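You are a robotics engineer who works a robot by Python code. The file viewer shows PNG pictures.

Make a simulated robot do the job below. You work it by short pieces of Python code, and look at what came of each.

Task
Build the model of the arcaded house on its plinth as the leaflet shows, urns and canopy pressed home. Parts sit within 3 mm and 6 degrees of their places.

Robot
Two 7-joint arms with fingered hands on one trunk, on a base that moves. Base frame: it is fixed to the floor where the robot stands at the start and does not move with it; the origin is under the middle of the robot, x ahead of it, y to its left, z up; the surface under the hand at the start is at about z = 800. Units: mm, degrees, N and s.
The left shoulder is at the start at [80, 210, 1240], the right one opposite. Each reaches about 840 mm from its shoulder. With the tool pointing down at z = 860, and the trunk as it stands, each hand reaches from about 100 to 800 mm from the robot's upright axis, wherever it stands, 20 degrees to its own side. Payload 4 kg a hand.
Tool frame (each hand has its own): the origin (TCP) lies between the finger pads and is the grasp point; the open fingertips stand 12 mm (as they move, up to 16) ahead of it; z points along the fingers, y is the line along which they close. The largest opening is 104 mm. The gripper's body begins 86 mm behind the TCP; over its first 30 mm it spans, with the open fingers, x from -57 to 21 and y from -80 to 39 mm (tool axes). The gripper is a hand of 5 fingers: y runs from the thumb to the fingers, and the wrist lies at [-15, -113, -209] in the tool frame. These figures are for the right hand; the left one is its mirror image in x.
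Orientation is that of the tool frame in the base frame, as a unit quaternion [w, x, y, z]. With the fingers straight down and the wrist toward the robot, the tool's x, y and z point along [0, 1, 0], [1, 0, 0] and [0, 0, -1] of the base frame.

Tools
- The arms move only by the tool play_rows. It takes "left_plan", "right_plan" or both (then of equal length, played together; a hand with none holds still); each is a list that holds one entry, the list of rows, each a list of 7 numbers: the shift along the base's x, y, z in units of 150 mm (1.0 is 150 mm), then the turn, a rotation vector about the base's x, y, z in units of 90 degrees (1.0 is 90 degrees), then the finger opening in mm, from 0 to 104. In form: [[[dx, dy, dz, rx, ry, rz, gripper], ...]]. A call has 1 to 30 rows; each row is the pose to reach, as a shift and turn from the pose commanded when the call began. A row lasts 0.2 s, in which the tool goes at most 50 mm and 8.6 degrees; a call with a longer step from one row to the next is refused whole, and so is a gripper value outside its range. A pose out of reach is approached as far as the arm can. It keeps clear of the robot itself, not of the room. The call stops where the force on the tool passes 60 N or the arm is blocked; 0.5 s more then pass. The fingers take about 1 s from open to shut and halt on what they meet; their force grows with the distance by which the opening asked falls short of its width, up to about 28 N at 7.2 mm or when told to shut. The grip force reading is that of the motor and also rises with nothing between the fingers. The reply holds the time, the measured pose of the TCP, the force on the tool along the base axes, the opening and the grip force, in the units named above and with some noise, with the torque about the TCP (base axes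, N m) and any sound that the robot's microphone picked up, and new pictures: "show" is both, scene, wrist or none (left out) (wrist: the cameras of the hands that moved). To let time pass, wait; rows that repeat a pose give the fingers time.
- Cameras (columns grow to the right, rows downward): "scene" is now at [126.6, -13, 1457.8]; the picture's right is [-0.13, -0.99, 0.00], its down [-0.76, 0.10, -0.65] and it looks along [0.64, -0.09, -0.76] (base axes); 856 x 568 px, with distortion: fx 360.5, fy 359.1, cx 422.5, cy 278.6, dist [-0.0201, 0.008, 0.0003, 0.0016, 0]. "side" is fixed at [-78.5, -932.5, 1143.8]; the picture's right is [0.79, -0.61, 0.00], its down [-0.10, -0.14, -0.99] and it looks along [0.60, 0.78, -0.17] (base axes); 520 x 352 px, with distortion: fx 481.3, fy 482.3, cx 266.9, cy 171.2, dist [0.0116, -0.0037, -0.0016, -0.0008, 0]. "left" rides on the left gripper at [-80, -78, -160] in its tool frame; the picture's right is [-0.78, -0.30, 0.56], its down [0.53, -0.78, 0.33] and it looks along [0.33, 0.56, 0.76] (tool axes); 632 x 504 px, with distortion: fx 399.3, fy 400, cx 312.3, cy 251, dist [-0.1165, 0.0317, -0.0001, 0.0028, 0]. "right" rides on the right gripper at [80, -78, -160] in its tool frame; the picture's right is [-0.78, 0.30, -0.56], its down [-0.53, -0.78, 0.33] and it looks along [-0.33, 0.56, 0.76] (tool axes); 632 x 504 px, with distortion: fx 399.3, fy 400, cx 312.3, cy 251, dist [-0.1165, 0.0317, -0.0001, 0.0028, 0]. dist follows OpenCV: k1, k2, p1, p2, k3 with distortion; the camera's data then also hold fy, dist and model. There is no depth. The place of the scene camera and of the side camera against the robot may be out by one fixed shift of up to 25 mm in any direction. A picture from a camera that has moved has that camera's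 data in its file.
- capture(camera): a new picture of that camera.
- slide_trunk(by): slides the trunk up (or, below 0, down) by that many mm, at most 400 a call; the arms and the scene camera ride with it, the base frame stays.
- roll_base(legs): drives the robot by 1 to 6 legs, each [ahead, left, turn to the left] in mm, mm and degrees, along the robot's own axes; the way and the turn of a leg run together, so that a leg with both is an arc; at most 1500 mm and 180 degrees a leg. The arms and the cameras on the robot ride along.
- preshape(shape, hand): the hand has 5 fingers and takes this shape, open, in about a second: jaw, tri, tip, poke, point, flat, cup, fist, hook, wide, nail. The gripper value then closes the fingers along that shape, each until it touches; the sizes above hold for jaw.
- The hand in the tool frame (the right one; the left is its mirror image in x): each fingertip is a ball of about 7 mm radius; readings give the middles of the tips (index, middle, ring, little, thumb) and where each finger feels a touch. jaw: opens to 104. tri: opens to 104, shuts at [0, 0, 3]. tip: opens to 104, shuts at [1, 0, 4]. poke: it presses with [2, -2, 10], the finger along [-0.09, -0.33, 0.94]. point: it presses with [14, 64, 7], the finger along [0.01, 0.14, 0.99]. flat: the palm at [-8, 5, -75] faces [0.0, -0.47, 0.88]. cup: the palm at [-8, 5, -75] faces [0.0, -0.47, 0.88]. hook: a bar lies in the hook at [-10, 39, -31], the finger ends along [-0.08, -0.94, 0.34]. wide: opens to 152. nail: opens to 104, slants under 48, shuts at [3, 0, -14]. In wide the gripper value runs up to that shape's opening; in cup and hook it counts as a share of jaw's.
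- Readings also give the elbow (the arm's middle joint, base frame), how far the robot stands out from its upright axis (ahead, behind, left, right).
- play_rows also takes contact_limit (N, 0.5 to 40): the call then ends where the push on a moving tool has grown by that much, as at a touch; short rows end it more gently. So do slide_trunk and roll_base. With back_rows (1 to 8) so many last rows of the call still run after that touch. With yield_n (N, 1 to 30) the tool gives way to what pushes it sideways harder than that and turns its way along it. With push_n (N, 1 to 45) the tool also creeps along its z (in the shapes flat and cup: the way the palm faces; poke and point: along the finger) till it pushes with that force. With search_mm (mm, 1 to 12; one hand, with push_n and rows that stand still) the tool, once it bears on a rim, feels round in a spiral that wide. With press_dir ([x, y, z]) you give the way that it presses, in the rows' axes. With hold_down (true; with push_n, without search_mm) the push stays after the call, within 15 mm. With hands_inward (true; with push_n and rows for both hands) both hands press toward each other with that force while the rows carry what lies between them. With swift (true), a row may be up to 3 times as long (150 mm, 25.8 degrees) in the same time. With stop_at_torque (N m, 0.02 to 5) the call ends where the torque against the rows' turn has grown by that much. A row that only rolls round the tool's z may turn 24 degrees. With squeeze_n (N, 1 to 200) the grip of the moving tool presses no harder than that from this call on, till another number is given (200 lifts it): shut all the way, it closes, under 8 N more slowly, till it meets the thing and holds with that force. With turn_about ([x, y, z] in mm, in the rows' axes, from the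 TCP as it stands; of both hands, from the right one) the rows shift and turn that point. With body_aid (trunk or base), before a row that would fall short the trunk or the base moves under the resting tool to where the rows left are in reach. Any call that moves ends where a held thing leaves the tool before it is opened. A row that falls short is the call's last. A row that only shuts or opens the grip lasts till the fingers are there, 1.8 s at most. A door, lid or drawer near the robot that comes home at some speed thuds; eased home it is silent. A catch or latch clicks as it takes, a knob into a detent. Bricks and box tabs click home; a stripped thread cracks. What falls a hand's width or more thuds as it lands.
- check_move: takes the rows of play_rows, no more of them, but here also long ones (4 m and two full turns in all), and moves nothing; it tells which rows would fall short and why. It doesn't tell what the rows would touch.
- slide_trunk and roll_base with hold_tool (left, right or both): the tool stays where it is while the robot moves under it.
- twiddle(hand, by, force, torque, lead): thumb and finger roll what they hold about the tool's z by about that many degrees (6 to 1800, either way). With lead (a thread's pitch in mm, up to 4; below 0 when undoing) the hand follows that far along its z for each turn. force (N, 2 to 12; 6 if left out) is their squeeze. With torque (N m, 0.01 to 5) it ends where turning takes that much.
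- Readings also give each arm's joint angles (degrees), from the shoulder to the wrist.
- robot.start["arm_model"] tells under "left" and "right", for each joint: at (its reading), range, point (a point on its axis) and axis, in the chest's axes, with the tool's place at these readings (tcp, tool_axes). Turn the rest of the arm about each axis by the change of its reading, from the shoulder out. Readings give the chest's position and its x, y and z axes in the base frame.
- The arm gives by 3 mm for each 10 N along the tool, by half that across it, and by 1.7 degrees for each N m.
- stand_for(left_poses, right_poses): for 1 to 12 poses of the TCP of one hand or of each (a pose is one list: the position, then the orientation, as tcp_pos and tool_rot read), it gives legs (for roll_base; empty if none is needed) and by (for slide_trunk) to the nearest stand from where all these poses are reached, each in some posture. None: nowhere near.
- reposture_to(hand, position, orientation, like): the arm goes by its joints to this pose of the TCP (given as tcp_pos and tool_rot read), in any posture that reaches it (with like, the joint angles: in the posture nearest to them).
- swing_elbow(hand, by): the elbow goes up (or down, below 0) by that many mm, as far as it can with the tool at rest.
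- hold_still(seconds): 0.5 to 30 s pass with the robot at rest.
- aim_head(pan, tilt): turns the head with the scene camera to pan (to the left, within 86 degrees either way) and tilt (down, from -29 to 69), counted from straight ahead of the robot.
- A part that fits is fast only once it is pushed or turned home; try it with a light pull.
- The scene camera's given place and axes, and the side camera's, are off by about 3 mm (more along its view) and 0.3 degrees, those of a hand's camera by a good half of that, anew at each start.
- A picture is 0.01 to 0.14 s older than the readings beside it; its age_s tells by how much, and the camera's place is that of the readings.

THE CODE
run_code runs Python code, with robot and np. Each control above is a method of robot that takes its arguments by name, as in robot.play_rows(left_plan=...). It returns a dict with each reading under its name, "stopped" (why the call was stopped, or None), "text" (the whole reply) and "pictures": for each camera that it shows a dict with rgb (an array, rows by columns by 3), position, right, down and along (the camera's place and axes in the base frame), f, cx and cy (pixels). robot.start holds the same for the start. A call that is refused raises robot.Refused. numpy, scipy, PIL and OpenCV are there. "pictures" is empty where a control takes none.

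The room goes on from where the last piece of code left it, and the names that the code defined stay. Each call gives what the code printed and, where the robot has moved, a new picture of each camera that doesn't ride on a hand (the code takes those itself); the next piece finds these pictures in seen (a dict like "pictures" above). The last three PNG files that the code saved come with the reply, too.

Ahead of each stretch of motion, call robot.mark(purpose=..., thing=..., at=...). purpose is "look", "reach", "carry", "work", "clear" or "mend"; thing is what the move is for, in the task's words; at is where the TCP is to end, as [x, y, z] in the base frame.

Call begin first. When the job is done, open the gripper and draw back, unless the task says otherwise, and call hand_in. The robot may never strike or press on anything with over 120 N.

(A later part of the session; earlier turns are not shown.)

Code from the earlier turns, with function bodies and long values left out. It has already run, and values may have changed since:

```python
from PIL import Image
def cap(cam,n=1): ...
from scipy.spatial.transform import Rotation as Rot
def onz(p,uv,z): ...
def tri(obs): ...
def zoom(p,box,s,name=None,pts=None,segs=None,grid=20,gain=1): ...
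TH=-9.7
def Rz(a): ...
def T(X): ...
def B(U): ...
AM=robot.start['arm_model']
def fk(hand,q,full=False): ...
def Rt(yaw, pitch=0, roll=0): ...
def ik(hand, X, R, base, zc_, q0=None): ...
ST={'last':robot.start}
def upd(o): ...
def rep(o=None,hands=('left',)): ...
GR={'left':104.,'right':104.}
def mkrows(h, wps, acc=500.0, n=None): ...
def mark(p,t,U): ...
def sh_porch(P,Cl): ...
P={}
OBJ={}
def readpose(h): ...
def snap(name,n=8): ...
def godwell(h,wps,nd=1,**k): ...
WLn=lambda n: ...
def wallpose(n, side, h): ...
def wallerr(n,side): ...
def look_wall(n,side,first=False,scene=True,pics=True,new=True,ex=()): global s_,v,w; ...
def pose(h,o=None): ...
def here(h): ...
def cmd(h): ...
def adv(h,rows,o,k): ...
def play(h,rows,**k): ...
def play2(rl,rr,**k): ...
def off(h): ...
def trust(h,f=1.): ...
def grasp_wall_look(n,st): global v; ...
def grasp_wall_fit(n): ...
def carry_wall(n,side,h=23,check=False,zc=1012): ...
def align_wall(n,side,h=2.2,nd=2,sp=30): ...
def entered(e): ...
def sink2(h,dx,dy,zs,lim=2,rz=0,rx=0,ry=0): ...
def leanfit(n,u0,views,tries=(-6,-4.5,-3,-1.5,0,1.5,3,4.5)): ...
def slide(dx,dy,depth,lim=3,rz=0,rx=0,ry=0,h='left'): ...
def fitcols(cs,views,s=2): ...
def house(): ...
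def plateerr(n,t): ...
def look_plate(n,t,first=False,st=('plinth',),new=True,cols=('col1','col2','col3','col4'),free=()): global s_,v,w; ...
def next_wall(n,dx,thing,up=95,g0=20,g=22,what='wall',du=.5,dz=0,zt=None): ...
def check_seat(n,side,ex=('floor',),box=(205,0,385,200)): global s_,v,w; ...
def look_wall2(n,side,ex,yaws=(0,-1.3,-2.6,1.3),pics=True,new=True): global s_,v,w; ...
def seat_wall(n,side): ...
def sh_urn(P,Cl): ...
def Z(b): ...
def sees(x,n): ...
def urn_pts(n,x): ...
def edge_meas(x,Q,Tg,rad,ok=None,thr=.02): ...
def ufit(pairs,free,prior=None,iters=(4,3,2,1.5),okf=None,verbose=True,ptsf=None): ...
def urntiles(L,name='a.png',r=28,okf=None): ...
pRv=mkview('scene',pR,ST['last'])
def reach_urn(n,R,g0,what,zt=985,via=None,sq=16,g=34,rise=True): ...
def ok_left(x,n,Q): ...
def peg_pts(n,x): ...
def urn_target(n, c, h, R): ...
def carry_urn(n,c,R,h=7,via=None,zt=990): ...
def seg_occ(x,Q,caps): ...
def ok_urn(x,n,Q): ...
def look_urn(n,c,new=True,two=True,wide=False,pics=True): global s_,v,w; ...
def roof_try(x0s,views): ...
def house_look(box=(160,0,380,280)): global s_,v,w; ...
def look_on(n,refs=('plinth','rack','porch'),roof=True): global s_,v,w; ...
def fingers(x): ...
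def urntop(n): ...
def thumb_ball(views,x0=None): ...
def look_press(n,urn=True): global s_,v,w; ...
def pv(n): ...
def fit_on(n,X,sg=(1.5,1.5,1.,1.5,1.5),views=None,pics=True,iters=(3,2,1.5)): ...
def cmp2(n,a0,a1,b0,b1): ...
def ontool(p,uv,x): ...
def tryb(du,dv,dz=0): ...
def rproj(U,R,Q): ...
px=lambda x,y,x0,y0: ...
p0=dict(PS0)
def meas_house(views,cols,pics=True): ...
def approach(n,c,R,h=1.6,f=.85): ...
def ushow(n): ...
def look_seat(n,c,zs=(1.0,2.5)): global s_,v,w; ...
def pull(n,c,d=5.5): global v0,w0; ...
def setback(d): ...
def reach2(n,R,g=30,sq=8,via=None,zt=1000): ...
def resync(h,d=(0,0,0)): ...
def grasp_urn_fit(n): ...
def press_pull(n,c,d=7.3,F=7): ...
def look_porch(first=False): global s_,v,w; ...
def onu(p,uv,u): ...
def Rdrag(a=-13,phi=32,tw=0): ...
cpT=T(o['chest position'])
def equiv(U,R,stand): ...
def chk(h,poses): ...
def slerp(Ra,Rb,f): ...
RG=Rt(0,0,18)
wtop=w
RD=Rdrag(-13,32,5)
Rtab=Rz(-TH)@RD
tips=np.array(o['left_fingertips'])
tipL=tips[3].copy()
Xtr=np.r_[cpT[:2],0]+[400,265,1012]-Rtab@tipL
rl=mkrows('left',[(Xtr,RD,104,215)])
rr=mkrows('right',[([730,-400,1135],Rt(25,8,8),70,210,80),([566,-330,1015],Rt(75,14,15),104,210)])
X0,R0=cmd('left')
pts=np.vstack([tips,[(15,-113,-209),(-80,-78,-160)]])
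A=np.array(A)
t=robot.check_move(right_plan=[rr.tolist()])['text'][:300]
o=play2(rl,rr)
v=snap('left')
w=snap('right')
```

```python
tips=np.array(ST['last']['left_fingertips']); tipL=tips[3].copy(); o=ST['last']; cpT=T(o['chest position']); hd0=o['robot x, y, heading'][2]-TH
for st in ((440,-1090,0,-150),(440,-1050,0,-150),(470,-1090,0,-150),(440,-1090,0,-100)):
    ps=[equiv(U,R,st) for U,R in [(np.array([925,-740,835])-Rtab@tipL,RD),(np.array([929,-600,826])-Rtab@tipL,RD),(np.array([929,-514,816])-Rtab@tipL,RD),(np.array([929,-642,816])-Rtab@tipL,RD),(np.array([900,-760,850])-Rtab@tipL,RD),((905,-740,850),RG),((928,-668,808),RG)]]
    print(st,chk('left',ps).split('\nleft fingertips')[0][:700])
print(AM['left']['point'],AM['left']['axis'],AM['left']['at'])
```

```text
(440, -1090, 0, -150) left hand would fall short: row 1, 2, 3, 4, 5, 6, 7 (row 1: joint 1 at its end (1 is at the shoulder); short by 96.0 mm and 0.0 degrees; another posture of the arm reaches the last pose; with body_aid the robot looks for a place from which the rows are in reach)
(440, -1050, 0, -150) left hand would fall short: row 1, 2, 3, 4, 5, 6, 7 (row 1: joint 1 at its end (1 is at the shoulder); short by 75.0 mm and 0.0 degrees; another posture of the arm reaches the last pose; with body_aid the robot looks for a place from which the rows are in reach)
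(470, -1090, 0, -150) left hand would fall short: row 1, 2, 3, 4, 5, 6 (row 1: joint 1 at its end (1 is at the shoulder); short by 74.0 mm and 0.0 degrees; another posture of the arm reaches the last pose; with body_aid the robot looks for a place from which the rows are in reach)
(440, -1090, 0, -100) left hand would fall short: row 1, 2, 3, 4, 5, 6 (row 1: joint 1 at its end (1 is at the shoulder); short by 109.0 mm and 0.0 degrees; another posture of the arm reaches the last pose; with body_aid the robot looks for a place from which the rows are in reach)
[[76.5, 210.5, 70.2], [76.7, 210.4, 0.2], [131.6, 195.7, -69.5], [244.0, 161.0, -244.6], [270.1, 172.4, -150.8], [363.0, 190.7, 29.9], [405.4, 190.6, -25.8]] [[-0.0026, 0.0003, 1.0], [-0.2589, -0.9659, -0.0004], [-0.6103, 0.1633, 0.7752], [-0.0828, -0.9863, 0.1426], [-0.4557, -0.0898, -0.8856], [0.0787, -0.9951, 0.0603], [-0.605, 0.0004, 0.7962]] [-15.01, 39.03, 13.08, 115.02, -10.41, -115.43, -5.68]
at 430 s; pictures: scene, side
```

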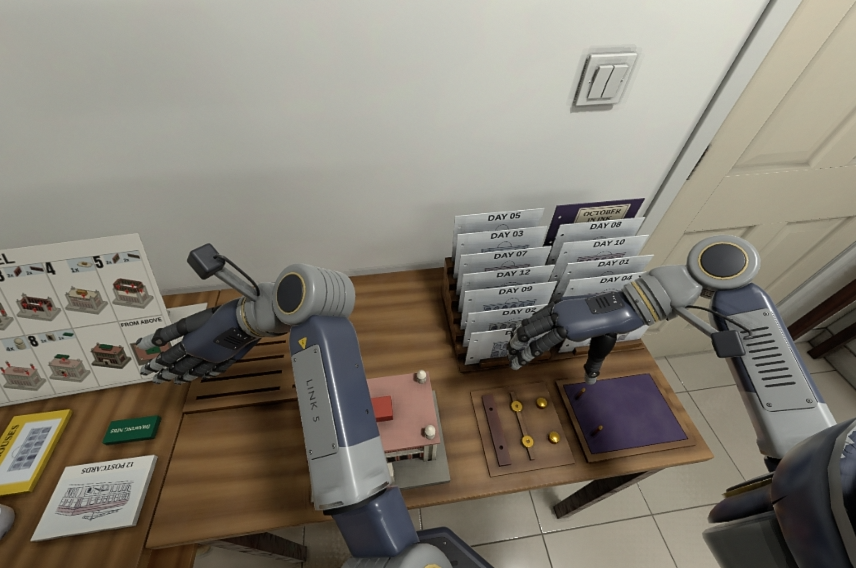

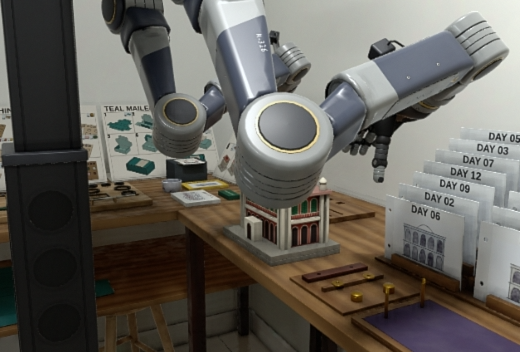

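```python
ql=np.array(ST['last']['left_joint angles']); cz=ST['last']['chest position'][2]
for wr in ((400,130,1130),(380,150,1060),(360,150,1020)):
    Xrel=np.array(wr,float)-Rtab@[15,-113,-209]
    q,e,m=ik('left',Xrel,Rtab,(0,0,0),cz,[-55,42,65,95,-90,-75,155]); print(wr,'tcp',np.round(Xrel),np.round(q),round(e),round(m))
    A=[]
    for f in np.linspace(0,1,9):
        X,Aa,pts,axs=fk('left',ql+(q-ql)*f,True); A.append(np.r_[X+[0,0,cz],X+Aa@tips[1]+[0,0,cz],pts[3]+[0,0,cz]])
    print(np.round(A))
```

```text
(400, 130, 1130) tcp [ 490.  325. 1028.] [-67.  34.  73.  97. -85. -74. 161.] 0 11
[[ 464.  266. 1081.  383.  318. 1033.  104.   13. 1063.]
 [ 411.  279.  995.  327.  342.  975.   35.   50. 1037.]
 [ 380.  333.  968.  297.  402.  971.   -0.  108. 1016.]
 [ 386.  395.  993.  303.  462. 1009.    3.  165. 1000.]
 [ 416.  435. 1048.  332.  501. 1062.   37.  203.  990.]
 [ 451.  447. 1101.  365.  512. 1101.   86.  208.  987.]
 [ 478.  434. 1124.  393.  498. 1105.  129.  177.  994.]
 [ 495.  396. 1100.  414.  455. 1062.  146.  119. 1010.]
 [ 490.  325. 1028.  409.  377.  981.  125.   52. 1037.]]
(380, 150, 1060) tcp [470. 345. 958.] [-75.  27.  86.  93. -81. -68. 171.] 0 1
[[ 464.  266. 1081.  383.  318. 1033.  104.   13. 1063.]
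 [ 409.  273.  985.  325.  336.  964.   31.   47. 1040.]
 [ 372.  326.  947.  289.  395.  948.   -9.  102. 1021.]
 [ 374.  393.  962.  292.  462.  975.  -11.  160. 1005.]
 [ 404.  440. 1007.  321.  508. 1019.   18.  199.  993.]
 [ 441.  458. 1052.  357.  525. 1050.   61.  208.  988.]
 [ 471.  447. 1067.  388.  513. 1046.  100.  183.  989.]
 [ 485.  410. 1035.  405.  471.  996.  113.  133. 1000.]
 [ 470.  345.  958.  389.  397.  911.   91.   76. 1019.]]
(360, 150, 1020) tcp [450. 345. 918.] [-80.  37. 106.  93. -90. -52. 172.] 11 0
[[ 464.  266. 1081.  383.  318. 1033.  104.   13. 1063.]
 [ 409.  289.  986.  325.  353.  969.   30.   52. 1037.]
 [ 379.  359.  962.  297.  428.  968.   -4.  113. 1015.]
 [ 390.  432.  998.  309.  501. 1015.    4.  171.  999.]
 [ 424.  479. 1061.  340.  546. 1074.   44.  204.  989.]
 [ 456.  494. 1109.  371.  561. 1105.   95.  198.  988.]
 [ 478.  482. 1105.  397.  547. 1080.  131.  154.  998.]
 [ 485.  435. 1038.  406.  495.  995.  132.   88. 1019.]
 [ 450.  349.  923.  369.  401.  875.   89.   25. 1051.]]
at 430 s; pictures: none, as the robot has not moved
```

```python
o=upd(robot.roll_base(legs=[[-104,-620,0],[62,-375,0]])); rep(o,('left','right')); print(o['robot x, y, heading'],T(o['chest position']),o['stands out'])
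resync('left'); resync('right')
v=snap('left'); w=snap('right'); s_=snap('scene',8); Image.fromarray(v['rgb']).save('a.png'); Image.fromarray(w['rgb']).save('b.png')
```

```text
left t 438.3 uvz [ 657.3 -820.2 1080.5] ypr [135.  -25.6 -69.5] F [-0.3  0.   0.1] M [0.0, -0.01, 0.01] gap 0.0 gf 0.0 stop None
right t 438.3 uvz [  529.2 -1321.   1013.7] ypr [75.6 14.5 15. ] F [ 0.3  0.1 -0.2] M [0.01, 0.0, -0.03] gap 97.6 gf 0.0 stop None
[4.5, -1105.4, -8.9] [  195.73 -1092.85  1288.8 ] [442.0, 270.0, 329.0, 485.0]
at 443 s; pictures: scene, side, a.png, b.png
```

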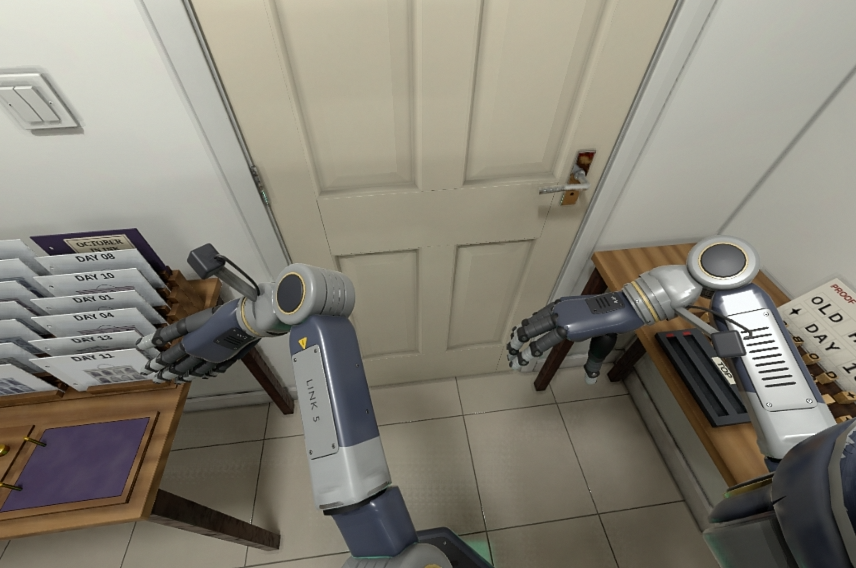

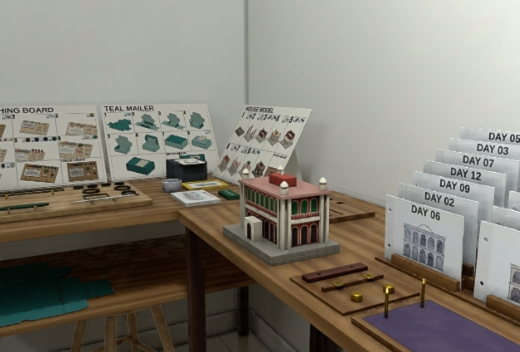

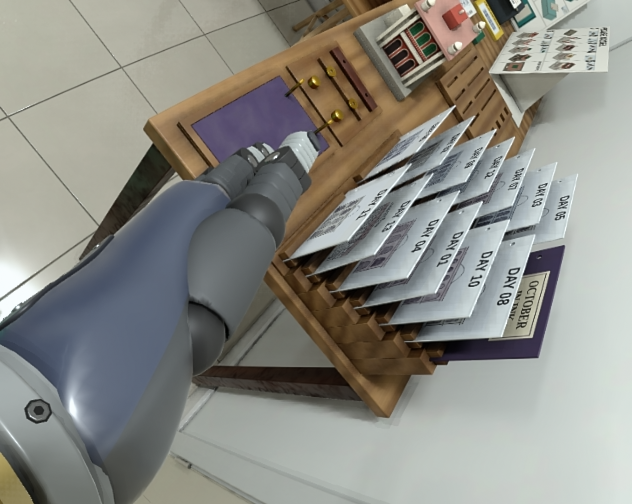

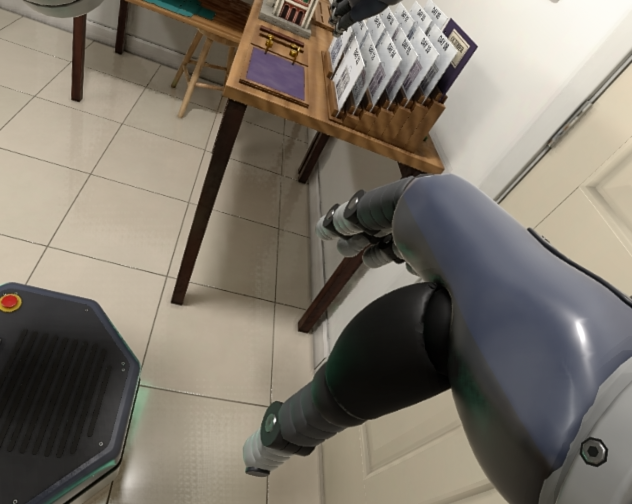

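```python
I=Image.new('RGB',(1700,1400)); I.paste(zoom(v,(350,320,460,430),7,gain=1.3,grid=10),(0,0)); I.paste(zoom(w,(390,70,500,180),7,gain=1.3,grid=10),(780,0)); I.paste(zoom(s_,(130,220,250,320),6,gain=1.4,grid=10),(0,790)); I.paste(zoom(s_,(220,150,320,250),6,gain=1.2,grid=10),(780,790)); I.save('a.png')
print(v['position'],w['position'],s_['position'])
print('feet',onz(s_,[(279,545),(290,412),(540,388)],0),onz(w,[(178,303),(303,331)],0))
```

```text
[ 579.47 -916.2  1232.41] [  463.99 -1426.18  1162.69] [  311.6  -1102.36  1493.51]
feet [[  479.97  -638.49     0.  ]
 [  936.03  -626.31     0.  ]
 [  909.03 -1695.07     0.  ]] [[ 496.01 -631.01    0.  ]
 [ 952.41 -633.16    0.  ]]
at 443 s; pictures: a.png
```

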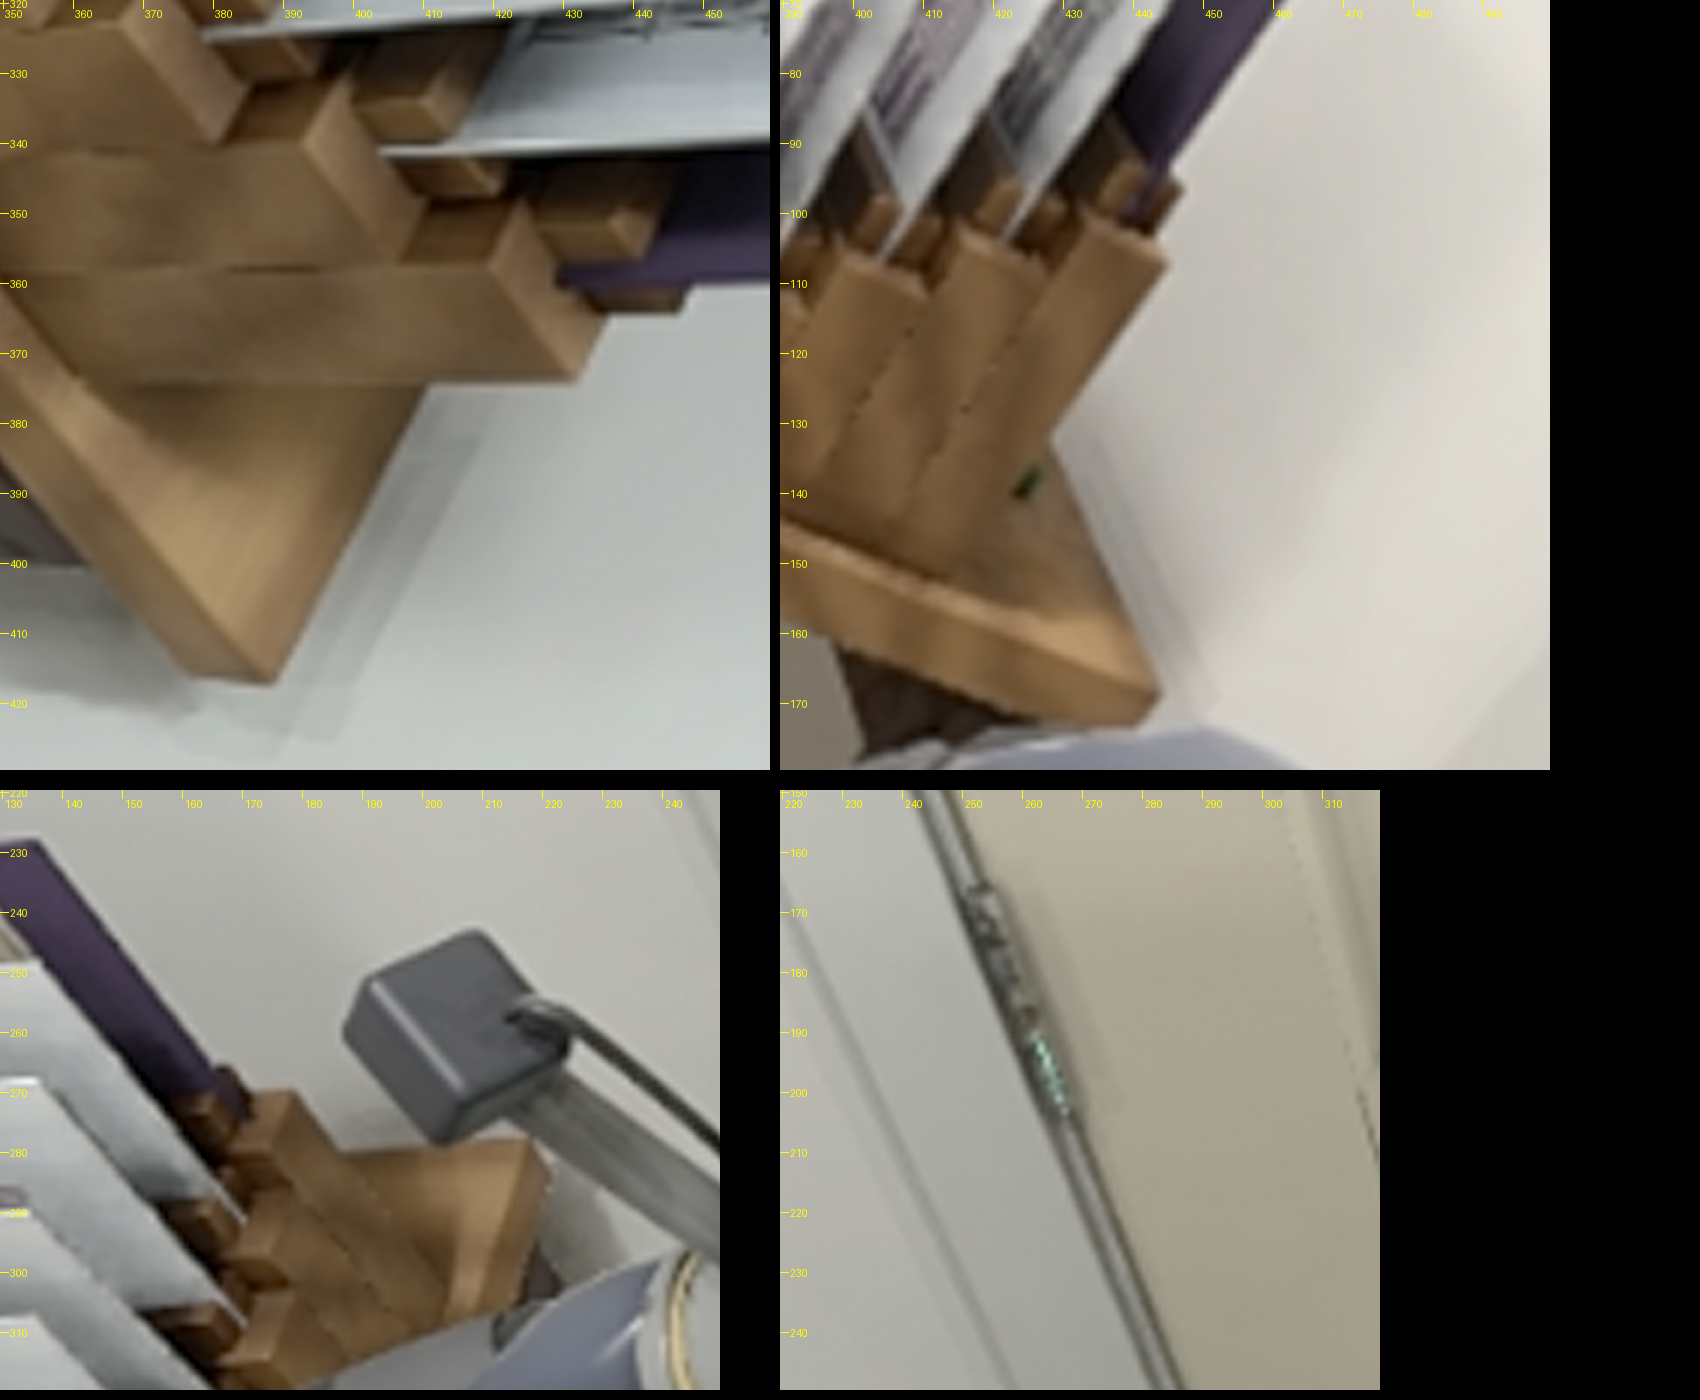

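```python
print('table corner',tri([(v,(388.7,417)),(w,(444,168.5)),(s_,(217.5,278)),(wtop,(271.5,291))]))
print('rack back right top',tri([(v,(432,374)),(w,(445,107)),(s_,(178.5,270))]))
print('rack back right foot',onz(v,[(361,374.5)],798.7),onz(w,[(413.5,150)],798.7))
print('rail',tri([(v,(447,364)),(w,(447,96)),(s_,(168,265.5))]))
print('cover top right',tri([(v,(539,357)),(w,(477,46)),(s_,(136,228))]))
print('hinge top',tri([(s_,(254,165.5)),(w,(583,108))]),'bottom',tri([(s_,(268.5,204)),(w,(552,146))]))
print('frame left edge',onu(s_,[(220,165),(259,250)],993),onu(s_,[(220,165),(259,250)],978))
print('canopy corner',tri([(w,(424.5,139.5)),(wtop,(218.5,308.5))]))
o=ST['last']; cpT=T(o['chest position']); hd0=o['robot x, y, heading'][2]-TH; print(hd0)
X=np.r_[cpT[:2],0]+np.array([400,130,1130.])-Rtab@[15,-113,-209]
qq=Rot.from_matrix(RD).as_quat(); quat=[float(qq[3]),*map(float,qq[:3])]
try:
    o=upd(robot.reposture_to(hand='left',position=[float(x) for x in B(X)],orientation=quat,like=[-67,34,73,97,-85,-74,161])); rep(o); print(o['left_joint angles'],T(o['left_elbow']),o['left_fingertips']); resync('left')
except robot.Refused as e: print('refused',e)
```

```text
table corner (array([ 982.75, -653.66,  798.22]), [array([-0.7, -0.3]), array([0. , 0.2]), array([-0.2, -0.8]), array([-0.2,  0.6])])
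rack back right top (array([ 893.66, -646.08,  926.01]), [array([-1. , -0.3]), array([-0.1,  0. ]), array([-0.1, -0.7])])
rack back right foot [[ 899.78 -643.69  798.7 ]] [[ 903.23 -623.15  798.7 ]]
rail (array([ 888.99, -635.28,  945.55]), [array([-1.1, -0. ]), array([ 0.1, -0.1]), array([-0.3, -0.4])])
cover top right (array([ 880.2 , -637.28, 1056.82]), [array([-1.9, -0. ]), array([ 0.4, -0.3]), array([-0.5, -0.4])])
hinge top (array([1008.83, -838.  , 1085.44]), [array([-0.8,  2.8]), array([ 4. , -0.6])]) bottom (array([ 998.64, -846.72, 1004.98]), [array([ 0.5, -1.5]), array([-2.2,  0.2])])
frame left edge [[ 993.   -783.77 1107.05]
 [ 993.   -781.66  870.86]] [[ 978.   -790.78 1115.55]
 [ 978.   -788.72  884.57]]
canopy corner (array([ 951.46, -555.43,  805.46]), [array([0.9, 0.2]), array([-0.6,  1.5])])
0.7999999999999989
left t 451.0 uvz [ 686.9 -768.6 1028.1] ypr [134.3 -25.6 -69.6] F [-0.  -0.3  0. ] M [-0.02, -0.0, -0.01] gap 0.0 gf 0.0 stop None
[-70.4, 44.4, 84.5, 96.5, -94.2, -63.8, 161.8] [  322.17 -1079.96  1072.3 ] [[-12.2, 96.8, -24.2], [9.4, 105.5, -19.6], [32.1, 98.3, -24.1], [55.4, 75.6, -36.5], [-41.3, 56.7, -46.6]]
at 451 s; pictures: scene, side
```

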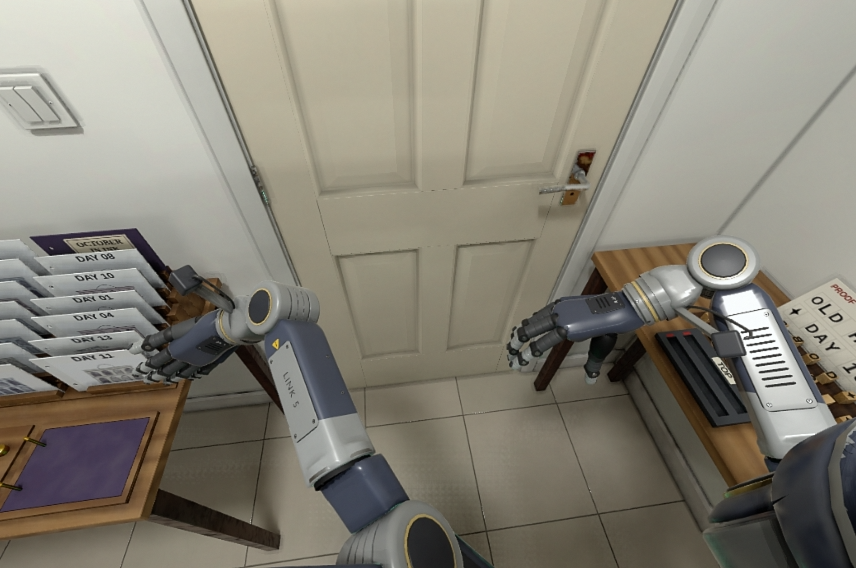

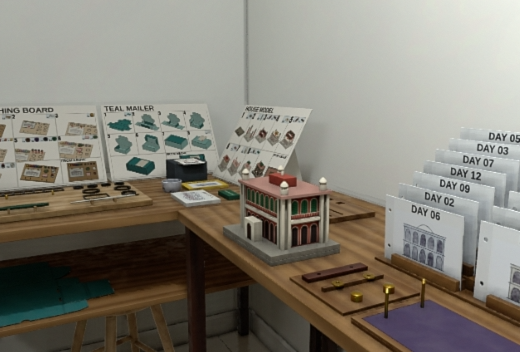

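```python
ps=cap('scene'); pl=cap('left'); pr=cap('right')
Image.fromarray(ps['rgb']).resize((1284,852)).save('a.png'); Image.fromarray(pl['rgb']).save('b.png'); Image.fromarray(pr['rgb']).save('c.png')
```

```text
at 454 s; pictures: a.png, b.png, c.png
```

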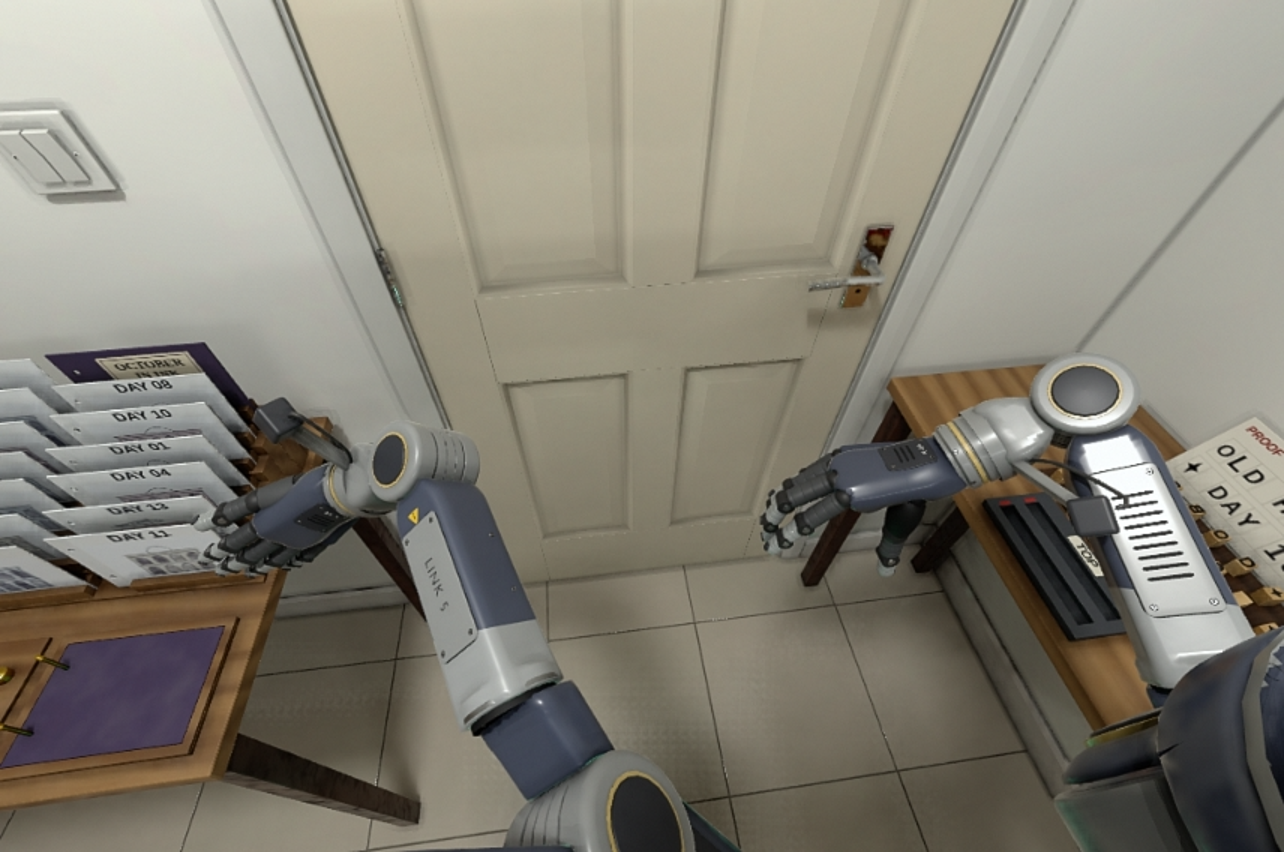

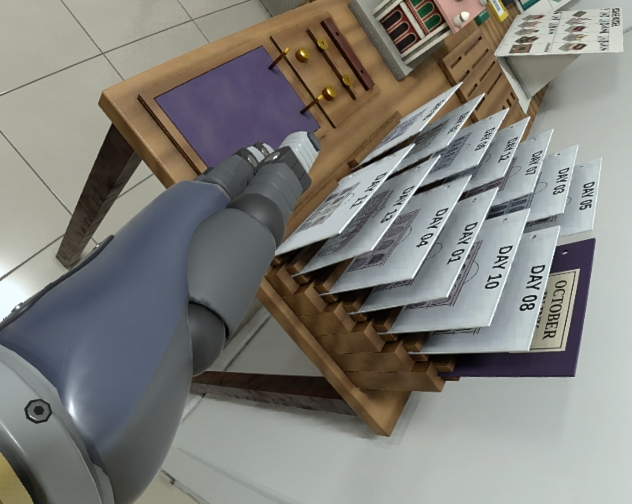

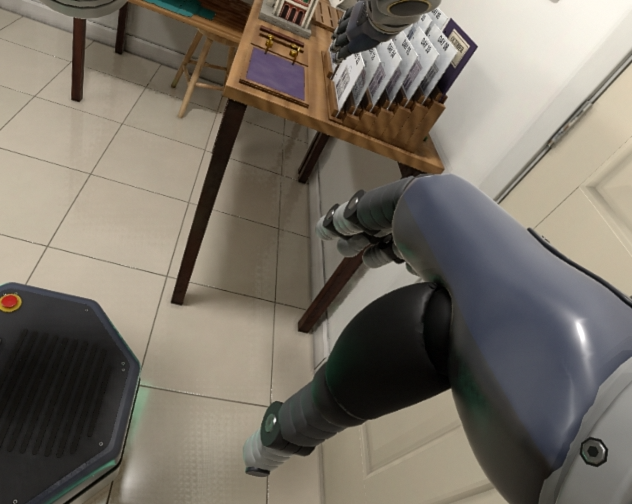

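```python
o=ST['last']
X,R=cmd('left'); Rtab=Rz(-TH)@R
tips=np.array(o['left_fingertips'])
print(X); print(np.round(X+tips@Rtab.T,0))
pts={'cam':(-80,-78,-160),'wrist':(15,-113,-209),'palm':(8,5,-75),'body':(20,-20,-100)}
for k,v in pts.items(): print(k,np.round(X+Rtab@np.array(v),0))
print('elbow',T(o['left_elbow']))
print(np.round(Rtab,2))
tipL=np.array([55.4,75.6,-36.5])
RD=Rdrag(-13,32,5); Rtab=Rz(-TH)@RD
def tcpfor(tip,R=RD): return np.array(tip,float)-Rz(-TH)@R@tipL
for st in [(440,-1090,0.8,-150),(440,-1090,0.8,-100),(420,-1090,0.8,-150)]:
    ps_=[equiv(tcpfor(t),RD,st) for t in [(925,-740,835),(927,-650,822),(929,-580,818),(929,-514,816),(929,-641,816),(900,-760,850)]]
    print(st); print(chk('left',ps_)[:900])
```

```text
[ 687.22 -768.05 1027.59]
[[ 607. -712. 1004.]
 [ 606. -716.  980.]
 [ 608. -735.  965.]
 [ 613. -769.  959.]
 [ 614. -735. 1053.]]
cam [ 609. -863. 1179.]
wrist [ 597. -963. 1130.]
palm [ 626. -810. 1042.]
body [ 623. -846. 1051.]
elbow [  322.17 -1079.96  1072.3 ]
[[ 0.03 -0.63  0.78]
 [-0.53  0.64  0.55]
 [-0.84 -0.43 -0.31]]
(440, -1090, 0.8, -150)
every row is in reach
left fingertips at the last pose, as now bent (base frame): [[519.0, -805.0, 1045.0], [519.0, -808.0, 1020.0], [517.0, -828.0, 1006.0], [517.0, -862.0, 1001.0], [523.0, -829.0, 1094.0]]
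(440, -1090, 0.8, -100)
every row is in reach
left fingertips at the last pose, as now bent (base frame): [[519.0, -805.0, 995.0], [519.0, -808.0, 970.0], [517.0, -828.0, 956.0], [517.0, -862.0, 951.0], [523.0, -829.0, 1044.0]]
(420, -1090, 0.8, -150)
every row is in reach
left fingertips at the last pose, as now bent (base frame): [[539.0, -809.0, 1045.0], [538.0, -811.0, 1020.0], [537.0, -832.0, 1006.0], [537.0, -865.0, 1001.0], [543.0, -833.0, 1094.0]]
at 456 s; pictures: scene, side
```

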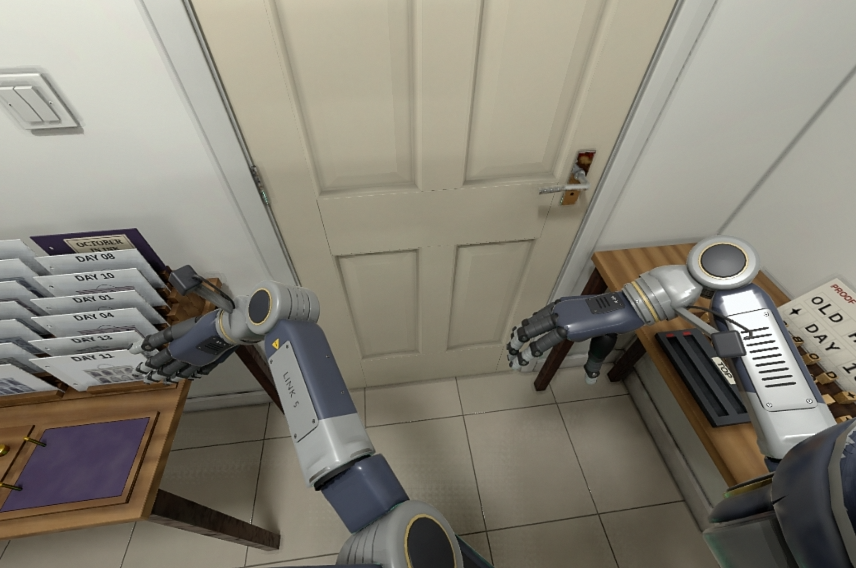

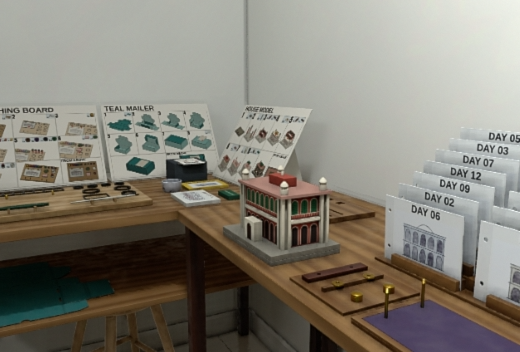

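```python
mark('reach','canopy',tcpfor((925,-745,835)))
o=upd(robot.roll_base(legs=[[244,0,0]]))
print(o['stopped'],T(o['chest position']) if 'chest position' in o else [k for k in o])
resync('left'); resync('right')
print(here('left')[0],here('right')[0])
print(o['text'][-700:])
```

```text
None [  435.01 -1088.47  1288.2 ]
[ 925.08 -765.94 1028.21] [  765.98 -1318.01  1015.43]
]
right_tool_rot: [-0.101, 0.19, 0.965, 0.148]
right_contact_force: [-0.8, 0.4, -0.1]
right_moment: [-0.02, 0.02, -0.02]
right_finger_gap: 97.6
right_finger_force: 0.1
right_shape: jaw
right_fingertips: [[6.1, 57.5, 2.5], [-11.2, 59.3, 3.8], [-27.6, 59.9, 0.7], [-43.3, 57.4, -18.6], [-0.3, -60.1, 1.4]]
right_joint angles: [86.1, 44.0, -73.1, 100.4, 99.5, -101.8, -56.7]
right_elbow: [251.8, -1564.7, 1066.5]
trunk travel left (down, up): [-663.0, 177.0]
robot x, y, heading: [245.1, -1147.2, -8.7]
stands out: [469.0, 270.0, 382.0, 484.0]
chest position: [245.4, -1146.2, 1288.2]
chest axes: [[0.9876, -0.1567, -0.002], [0.1567, 0.9876, 0.0012], [0.0018, -0.0015, 1.0]]
head pan, tilt: [-8.0, 48.9]
at 459 s; pictures: scene, side
```

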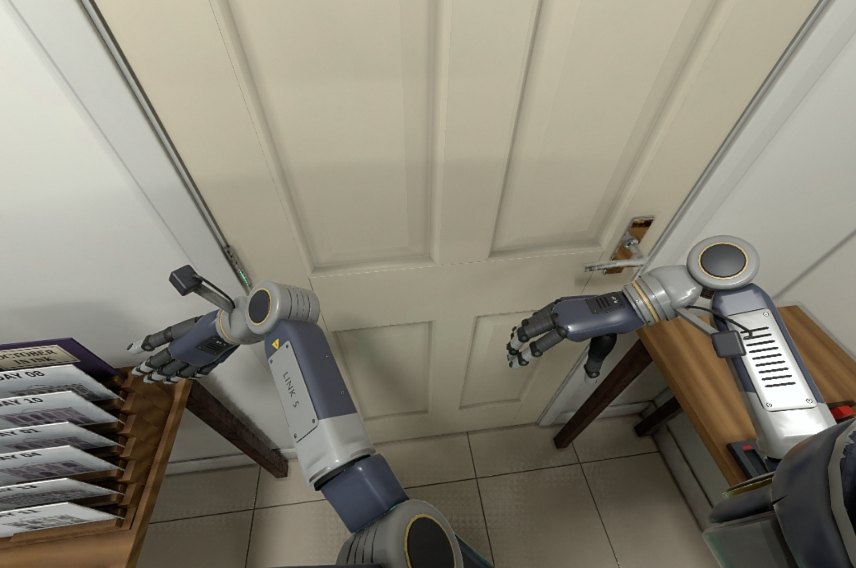

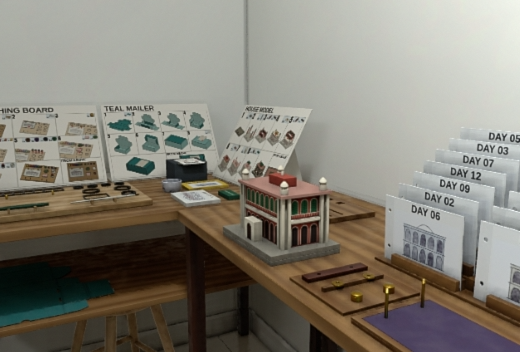

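```python
o=upd(robot.slide_trunk(by=-124)); print(o['stopped'],T(o['chest position']))
resync('left'); resync('right')
def tipnow(h='left'):
    X,R=readpose(h); return T(X)+Rz(-TH)@R@tipL
print(tipnow())
print(chk('left',[(tcpfor(t),RD) for t in [(922,-745,835),(927,-650,822),(929,-580,818),(929,-514,816),(929,-641,816),(900,-760,850)]])[:300])
v=cap('left',4); Image.fromarray(v['rgb']).save('b.png')
```

```text
None [  434.14 -1088.72  1166.7 ]
[ 853.16 -767.16  835.01]
every row is in reach
left fingertips at the last pose, as now bent (base frame): [[761.0, -844.0, 895.0], [760.0, -846.0, 870.0], [759.0, -866.0, 856.0], [759.0, -900.0, 851.0], [765.0, -867.0, 944.0]]
at 464 s; pictures: scene, side, b.png
```

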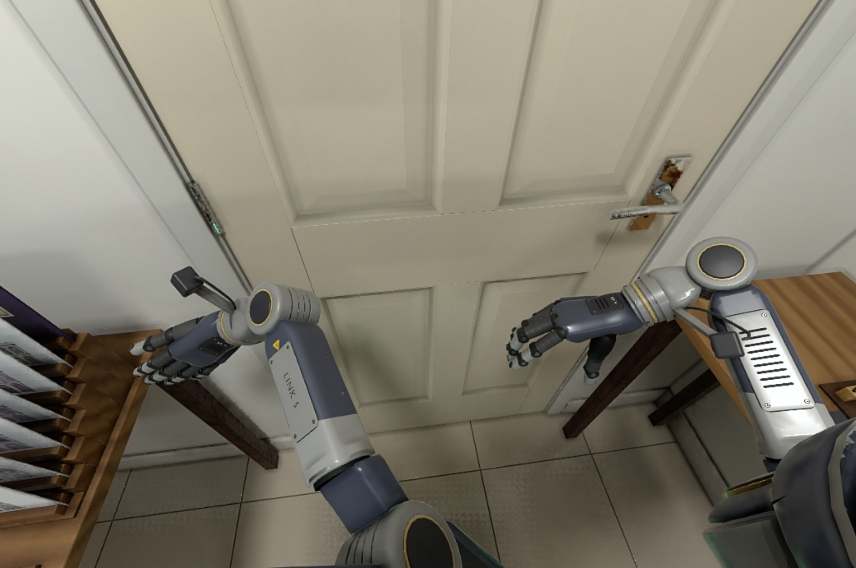

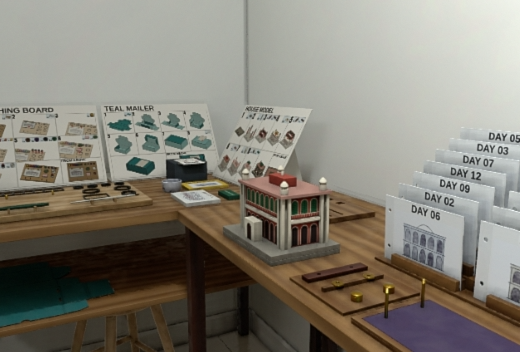

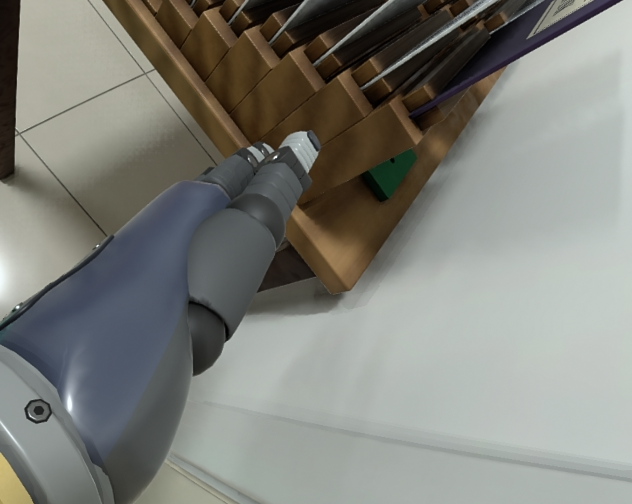

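```python
o=godwell('left',[(tcpfor((922,-740,835)),RD,None,90,0)],1)
print(tipnow())
v=snap('left',8); vA=v
Image.fromarray(v['rgb']).resize((1264,1008),Image.BICUBIC).save('b.png')
print(v.keys())
```

```text
left t 467.8 uvz [ 996.4 -738.7  903.8] ypr [134.4 -25.7 -69.5] F [ 0.5 -0.3  0.5] M [-0.01, 0.01, 0.01] gap 0.0 gf 0.0 stop None
    left joints allow a turn about the tool's z of: [250.0, -190.0]
[ 921.41 -739.65  835.39]
dict_keys(['position', 'right', 'down', 'along', 'f', 'cx', 'cy', 'fy', 'dist', 'model', 'age_s', 'rgb', 'name', 'o', 'C0', 'R0', 'd', 'lin', 'tcp', 'Rt', 'id', 'raw', 'present', 'mask'])
at 470 s; pictures: scene, side, b.png
```

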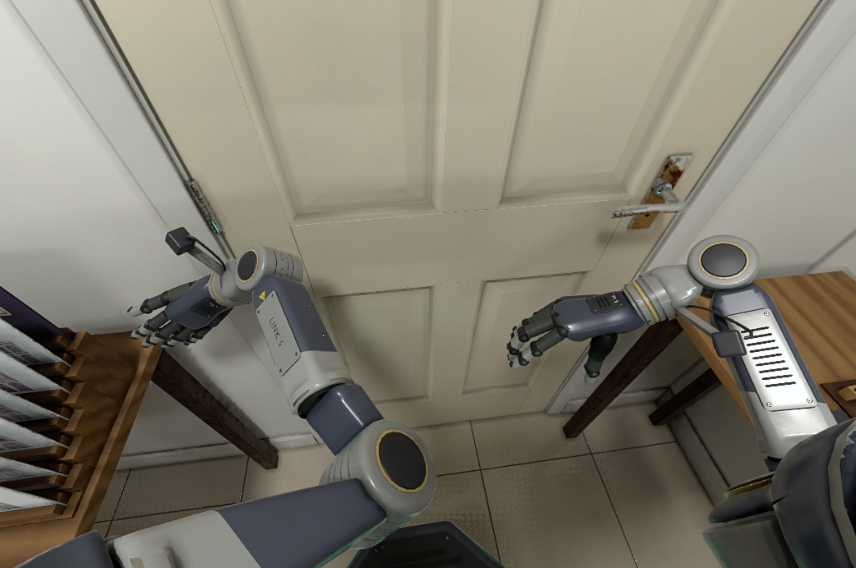

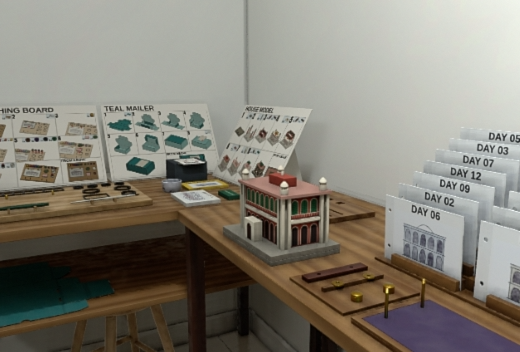

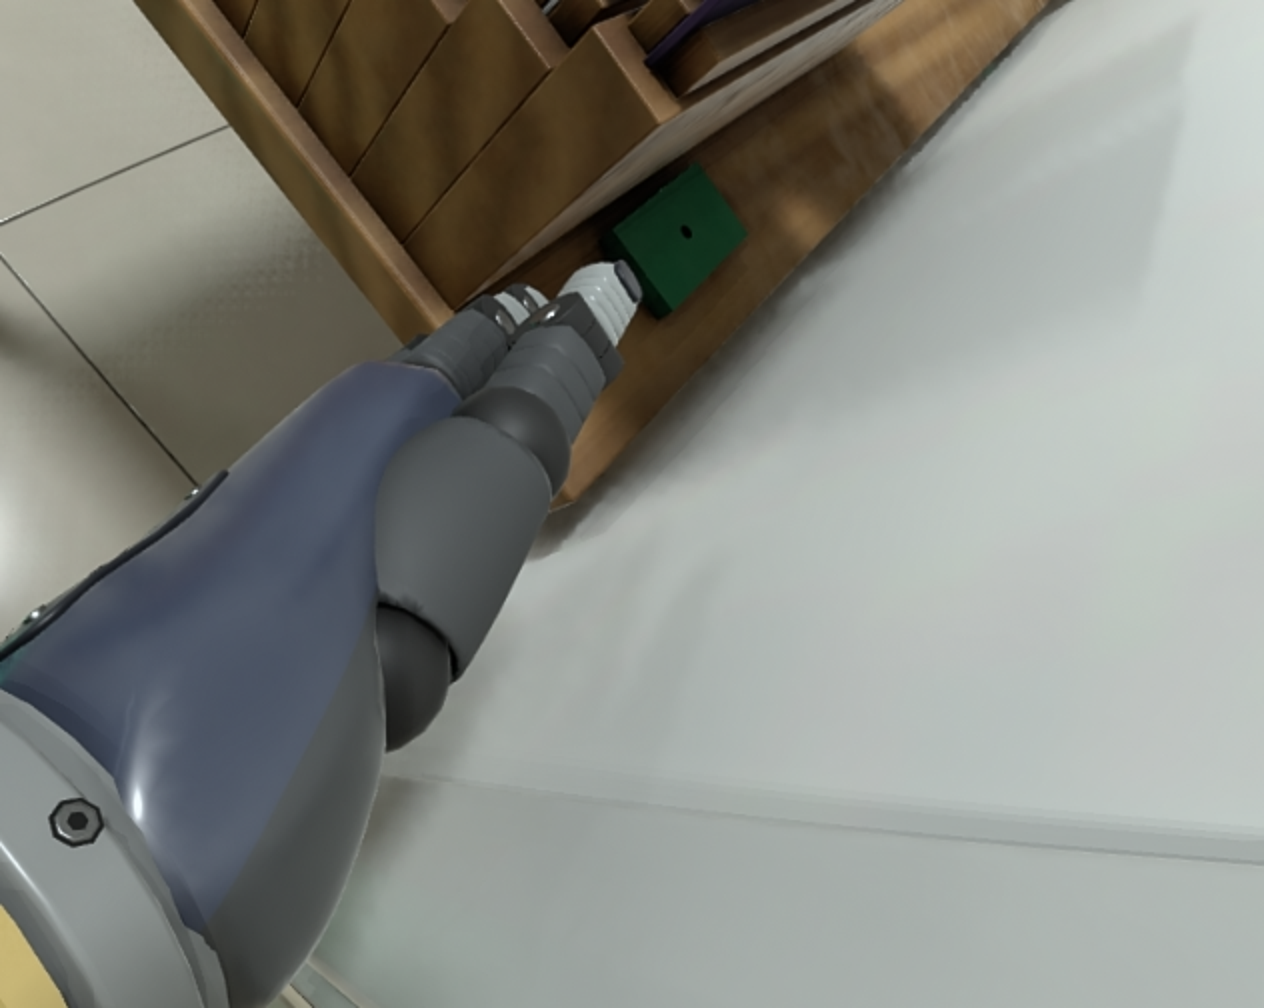

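```python
print(v['position'])
zoom(v,(285,70,395,170),9,'a.png',grid=10,gain=1.8)
zoom(v,(210,0,470,270),4,'b.png',grid=20,gain=1.5)
print(list(OBJ.keys()))
try:
    print(sh_porch(P,None))
except Exception as e: print(e)
print({k:P[k] for k in P if k.lower().startswith('po')})
```

```text
[ 916.67 -834.81 1055.44]
['plinth', 'rack', 'col1', 'col2', 'col3', 'col4', 'S1', 'L1', 'S2', 'L2', 'S3', 'L3', 'S4', 'L4', 'roof', 'floor', 'porch', 'uA', 'uB', 'uC', 'uD']
([(array([ -9.87, -21.78, -51.91]), array([  9.87, -21.78, -51.91])), (array([ -9.87, -21.78,   0.  ]), array([  9.87, -21.78,   0.  ])), (array([ -9.87,  21.78, -51.91]), array([  9.87,  21.78, -51.91])), (array([-9.87, 21.78,  0.  ]), array([ 9.87, 21.78,  0.  ])), (array([ -9.87, -21.78, -51.91]), array([ -9.87,  21.78, -51.91])), (array([  9.87, -21.78, -51.91]), array([  9.87,  21.78, -51.91])), (array([ -9.87, -21.78,   0.  ]), array([-9.87, 21.78,  0.  ])), (array([  9.87, -21.78,   0.  ]), array([ 9.87, 21.78,  0.  ])), (array([ -9.87, -21.78, -51.91]), array([ -9.87, -21.78,   0.  ])), (array([ -9.87,  21.78, -51.91]), array([-9.87, 21.78,  0.  ])), (array([  9.87, -21.78, -51.91]), array([  9.87, -21.78,   0.  ])), (array([  9.87,  21.78, -51.91]), array([ 9.87, 21.78,  0.  ]))], [((-9.868013111188784, -21.78383420075789, -51.905605829799775), (9.868013111188784, 21.78383420075789, 0))])
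{'po_u': 9.868013111188784, 'po_v': 21.78383420075789, 'po_h': 51.905605829799775, 'porch.u': 502.49594521319096, 'porch.v': -60.27429436363405, 'porch.z': 860.9163939303821, 'porch.yaw': 0.2530400879457307, 'porch.a': -0.5772952584670384, 'porch.b': -0.1760105541794448}
at 470 s; pictures: a.png, b.png
```

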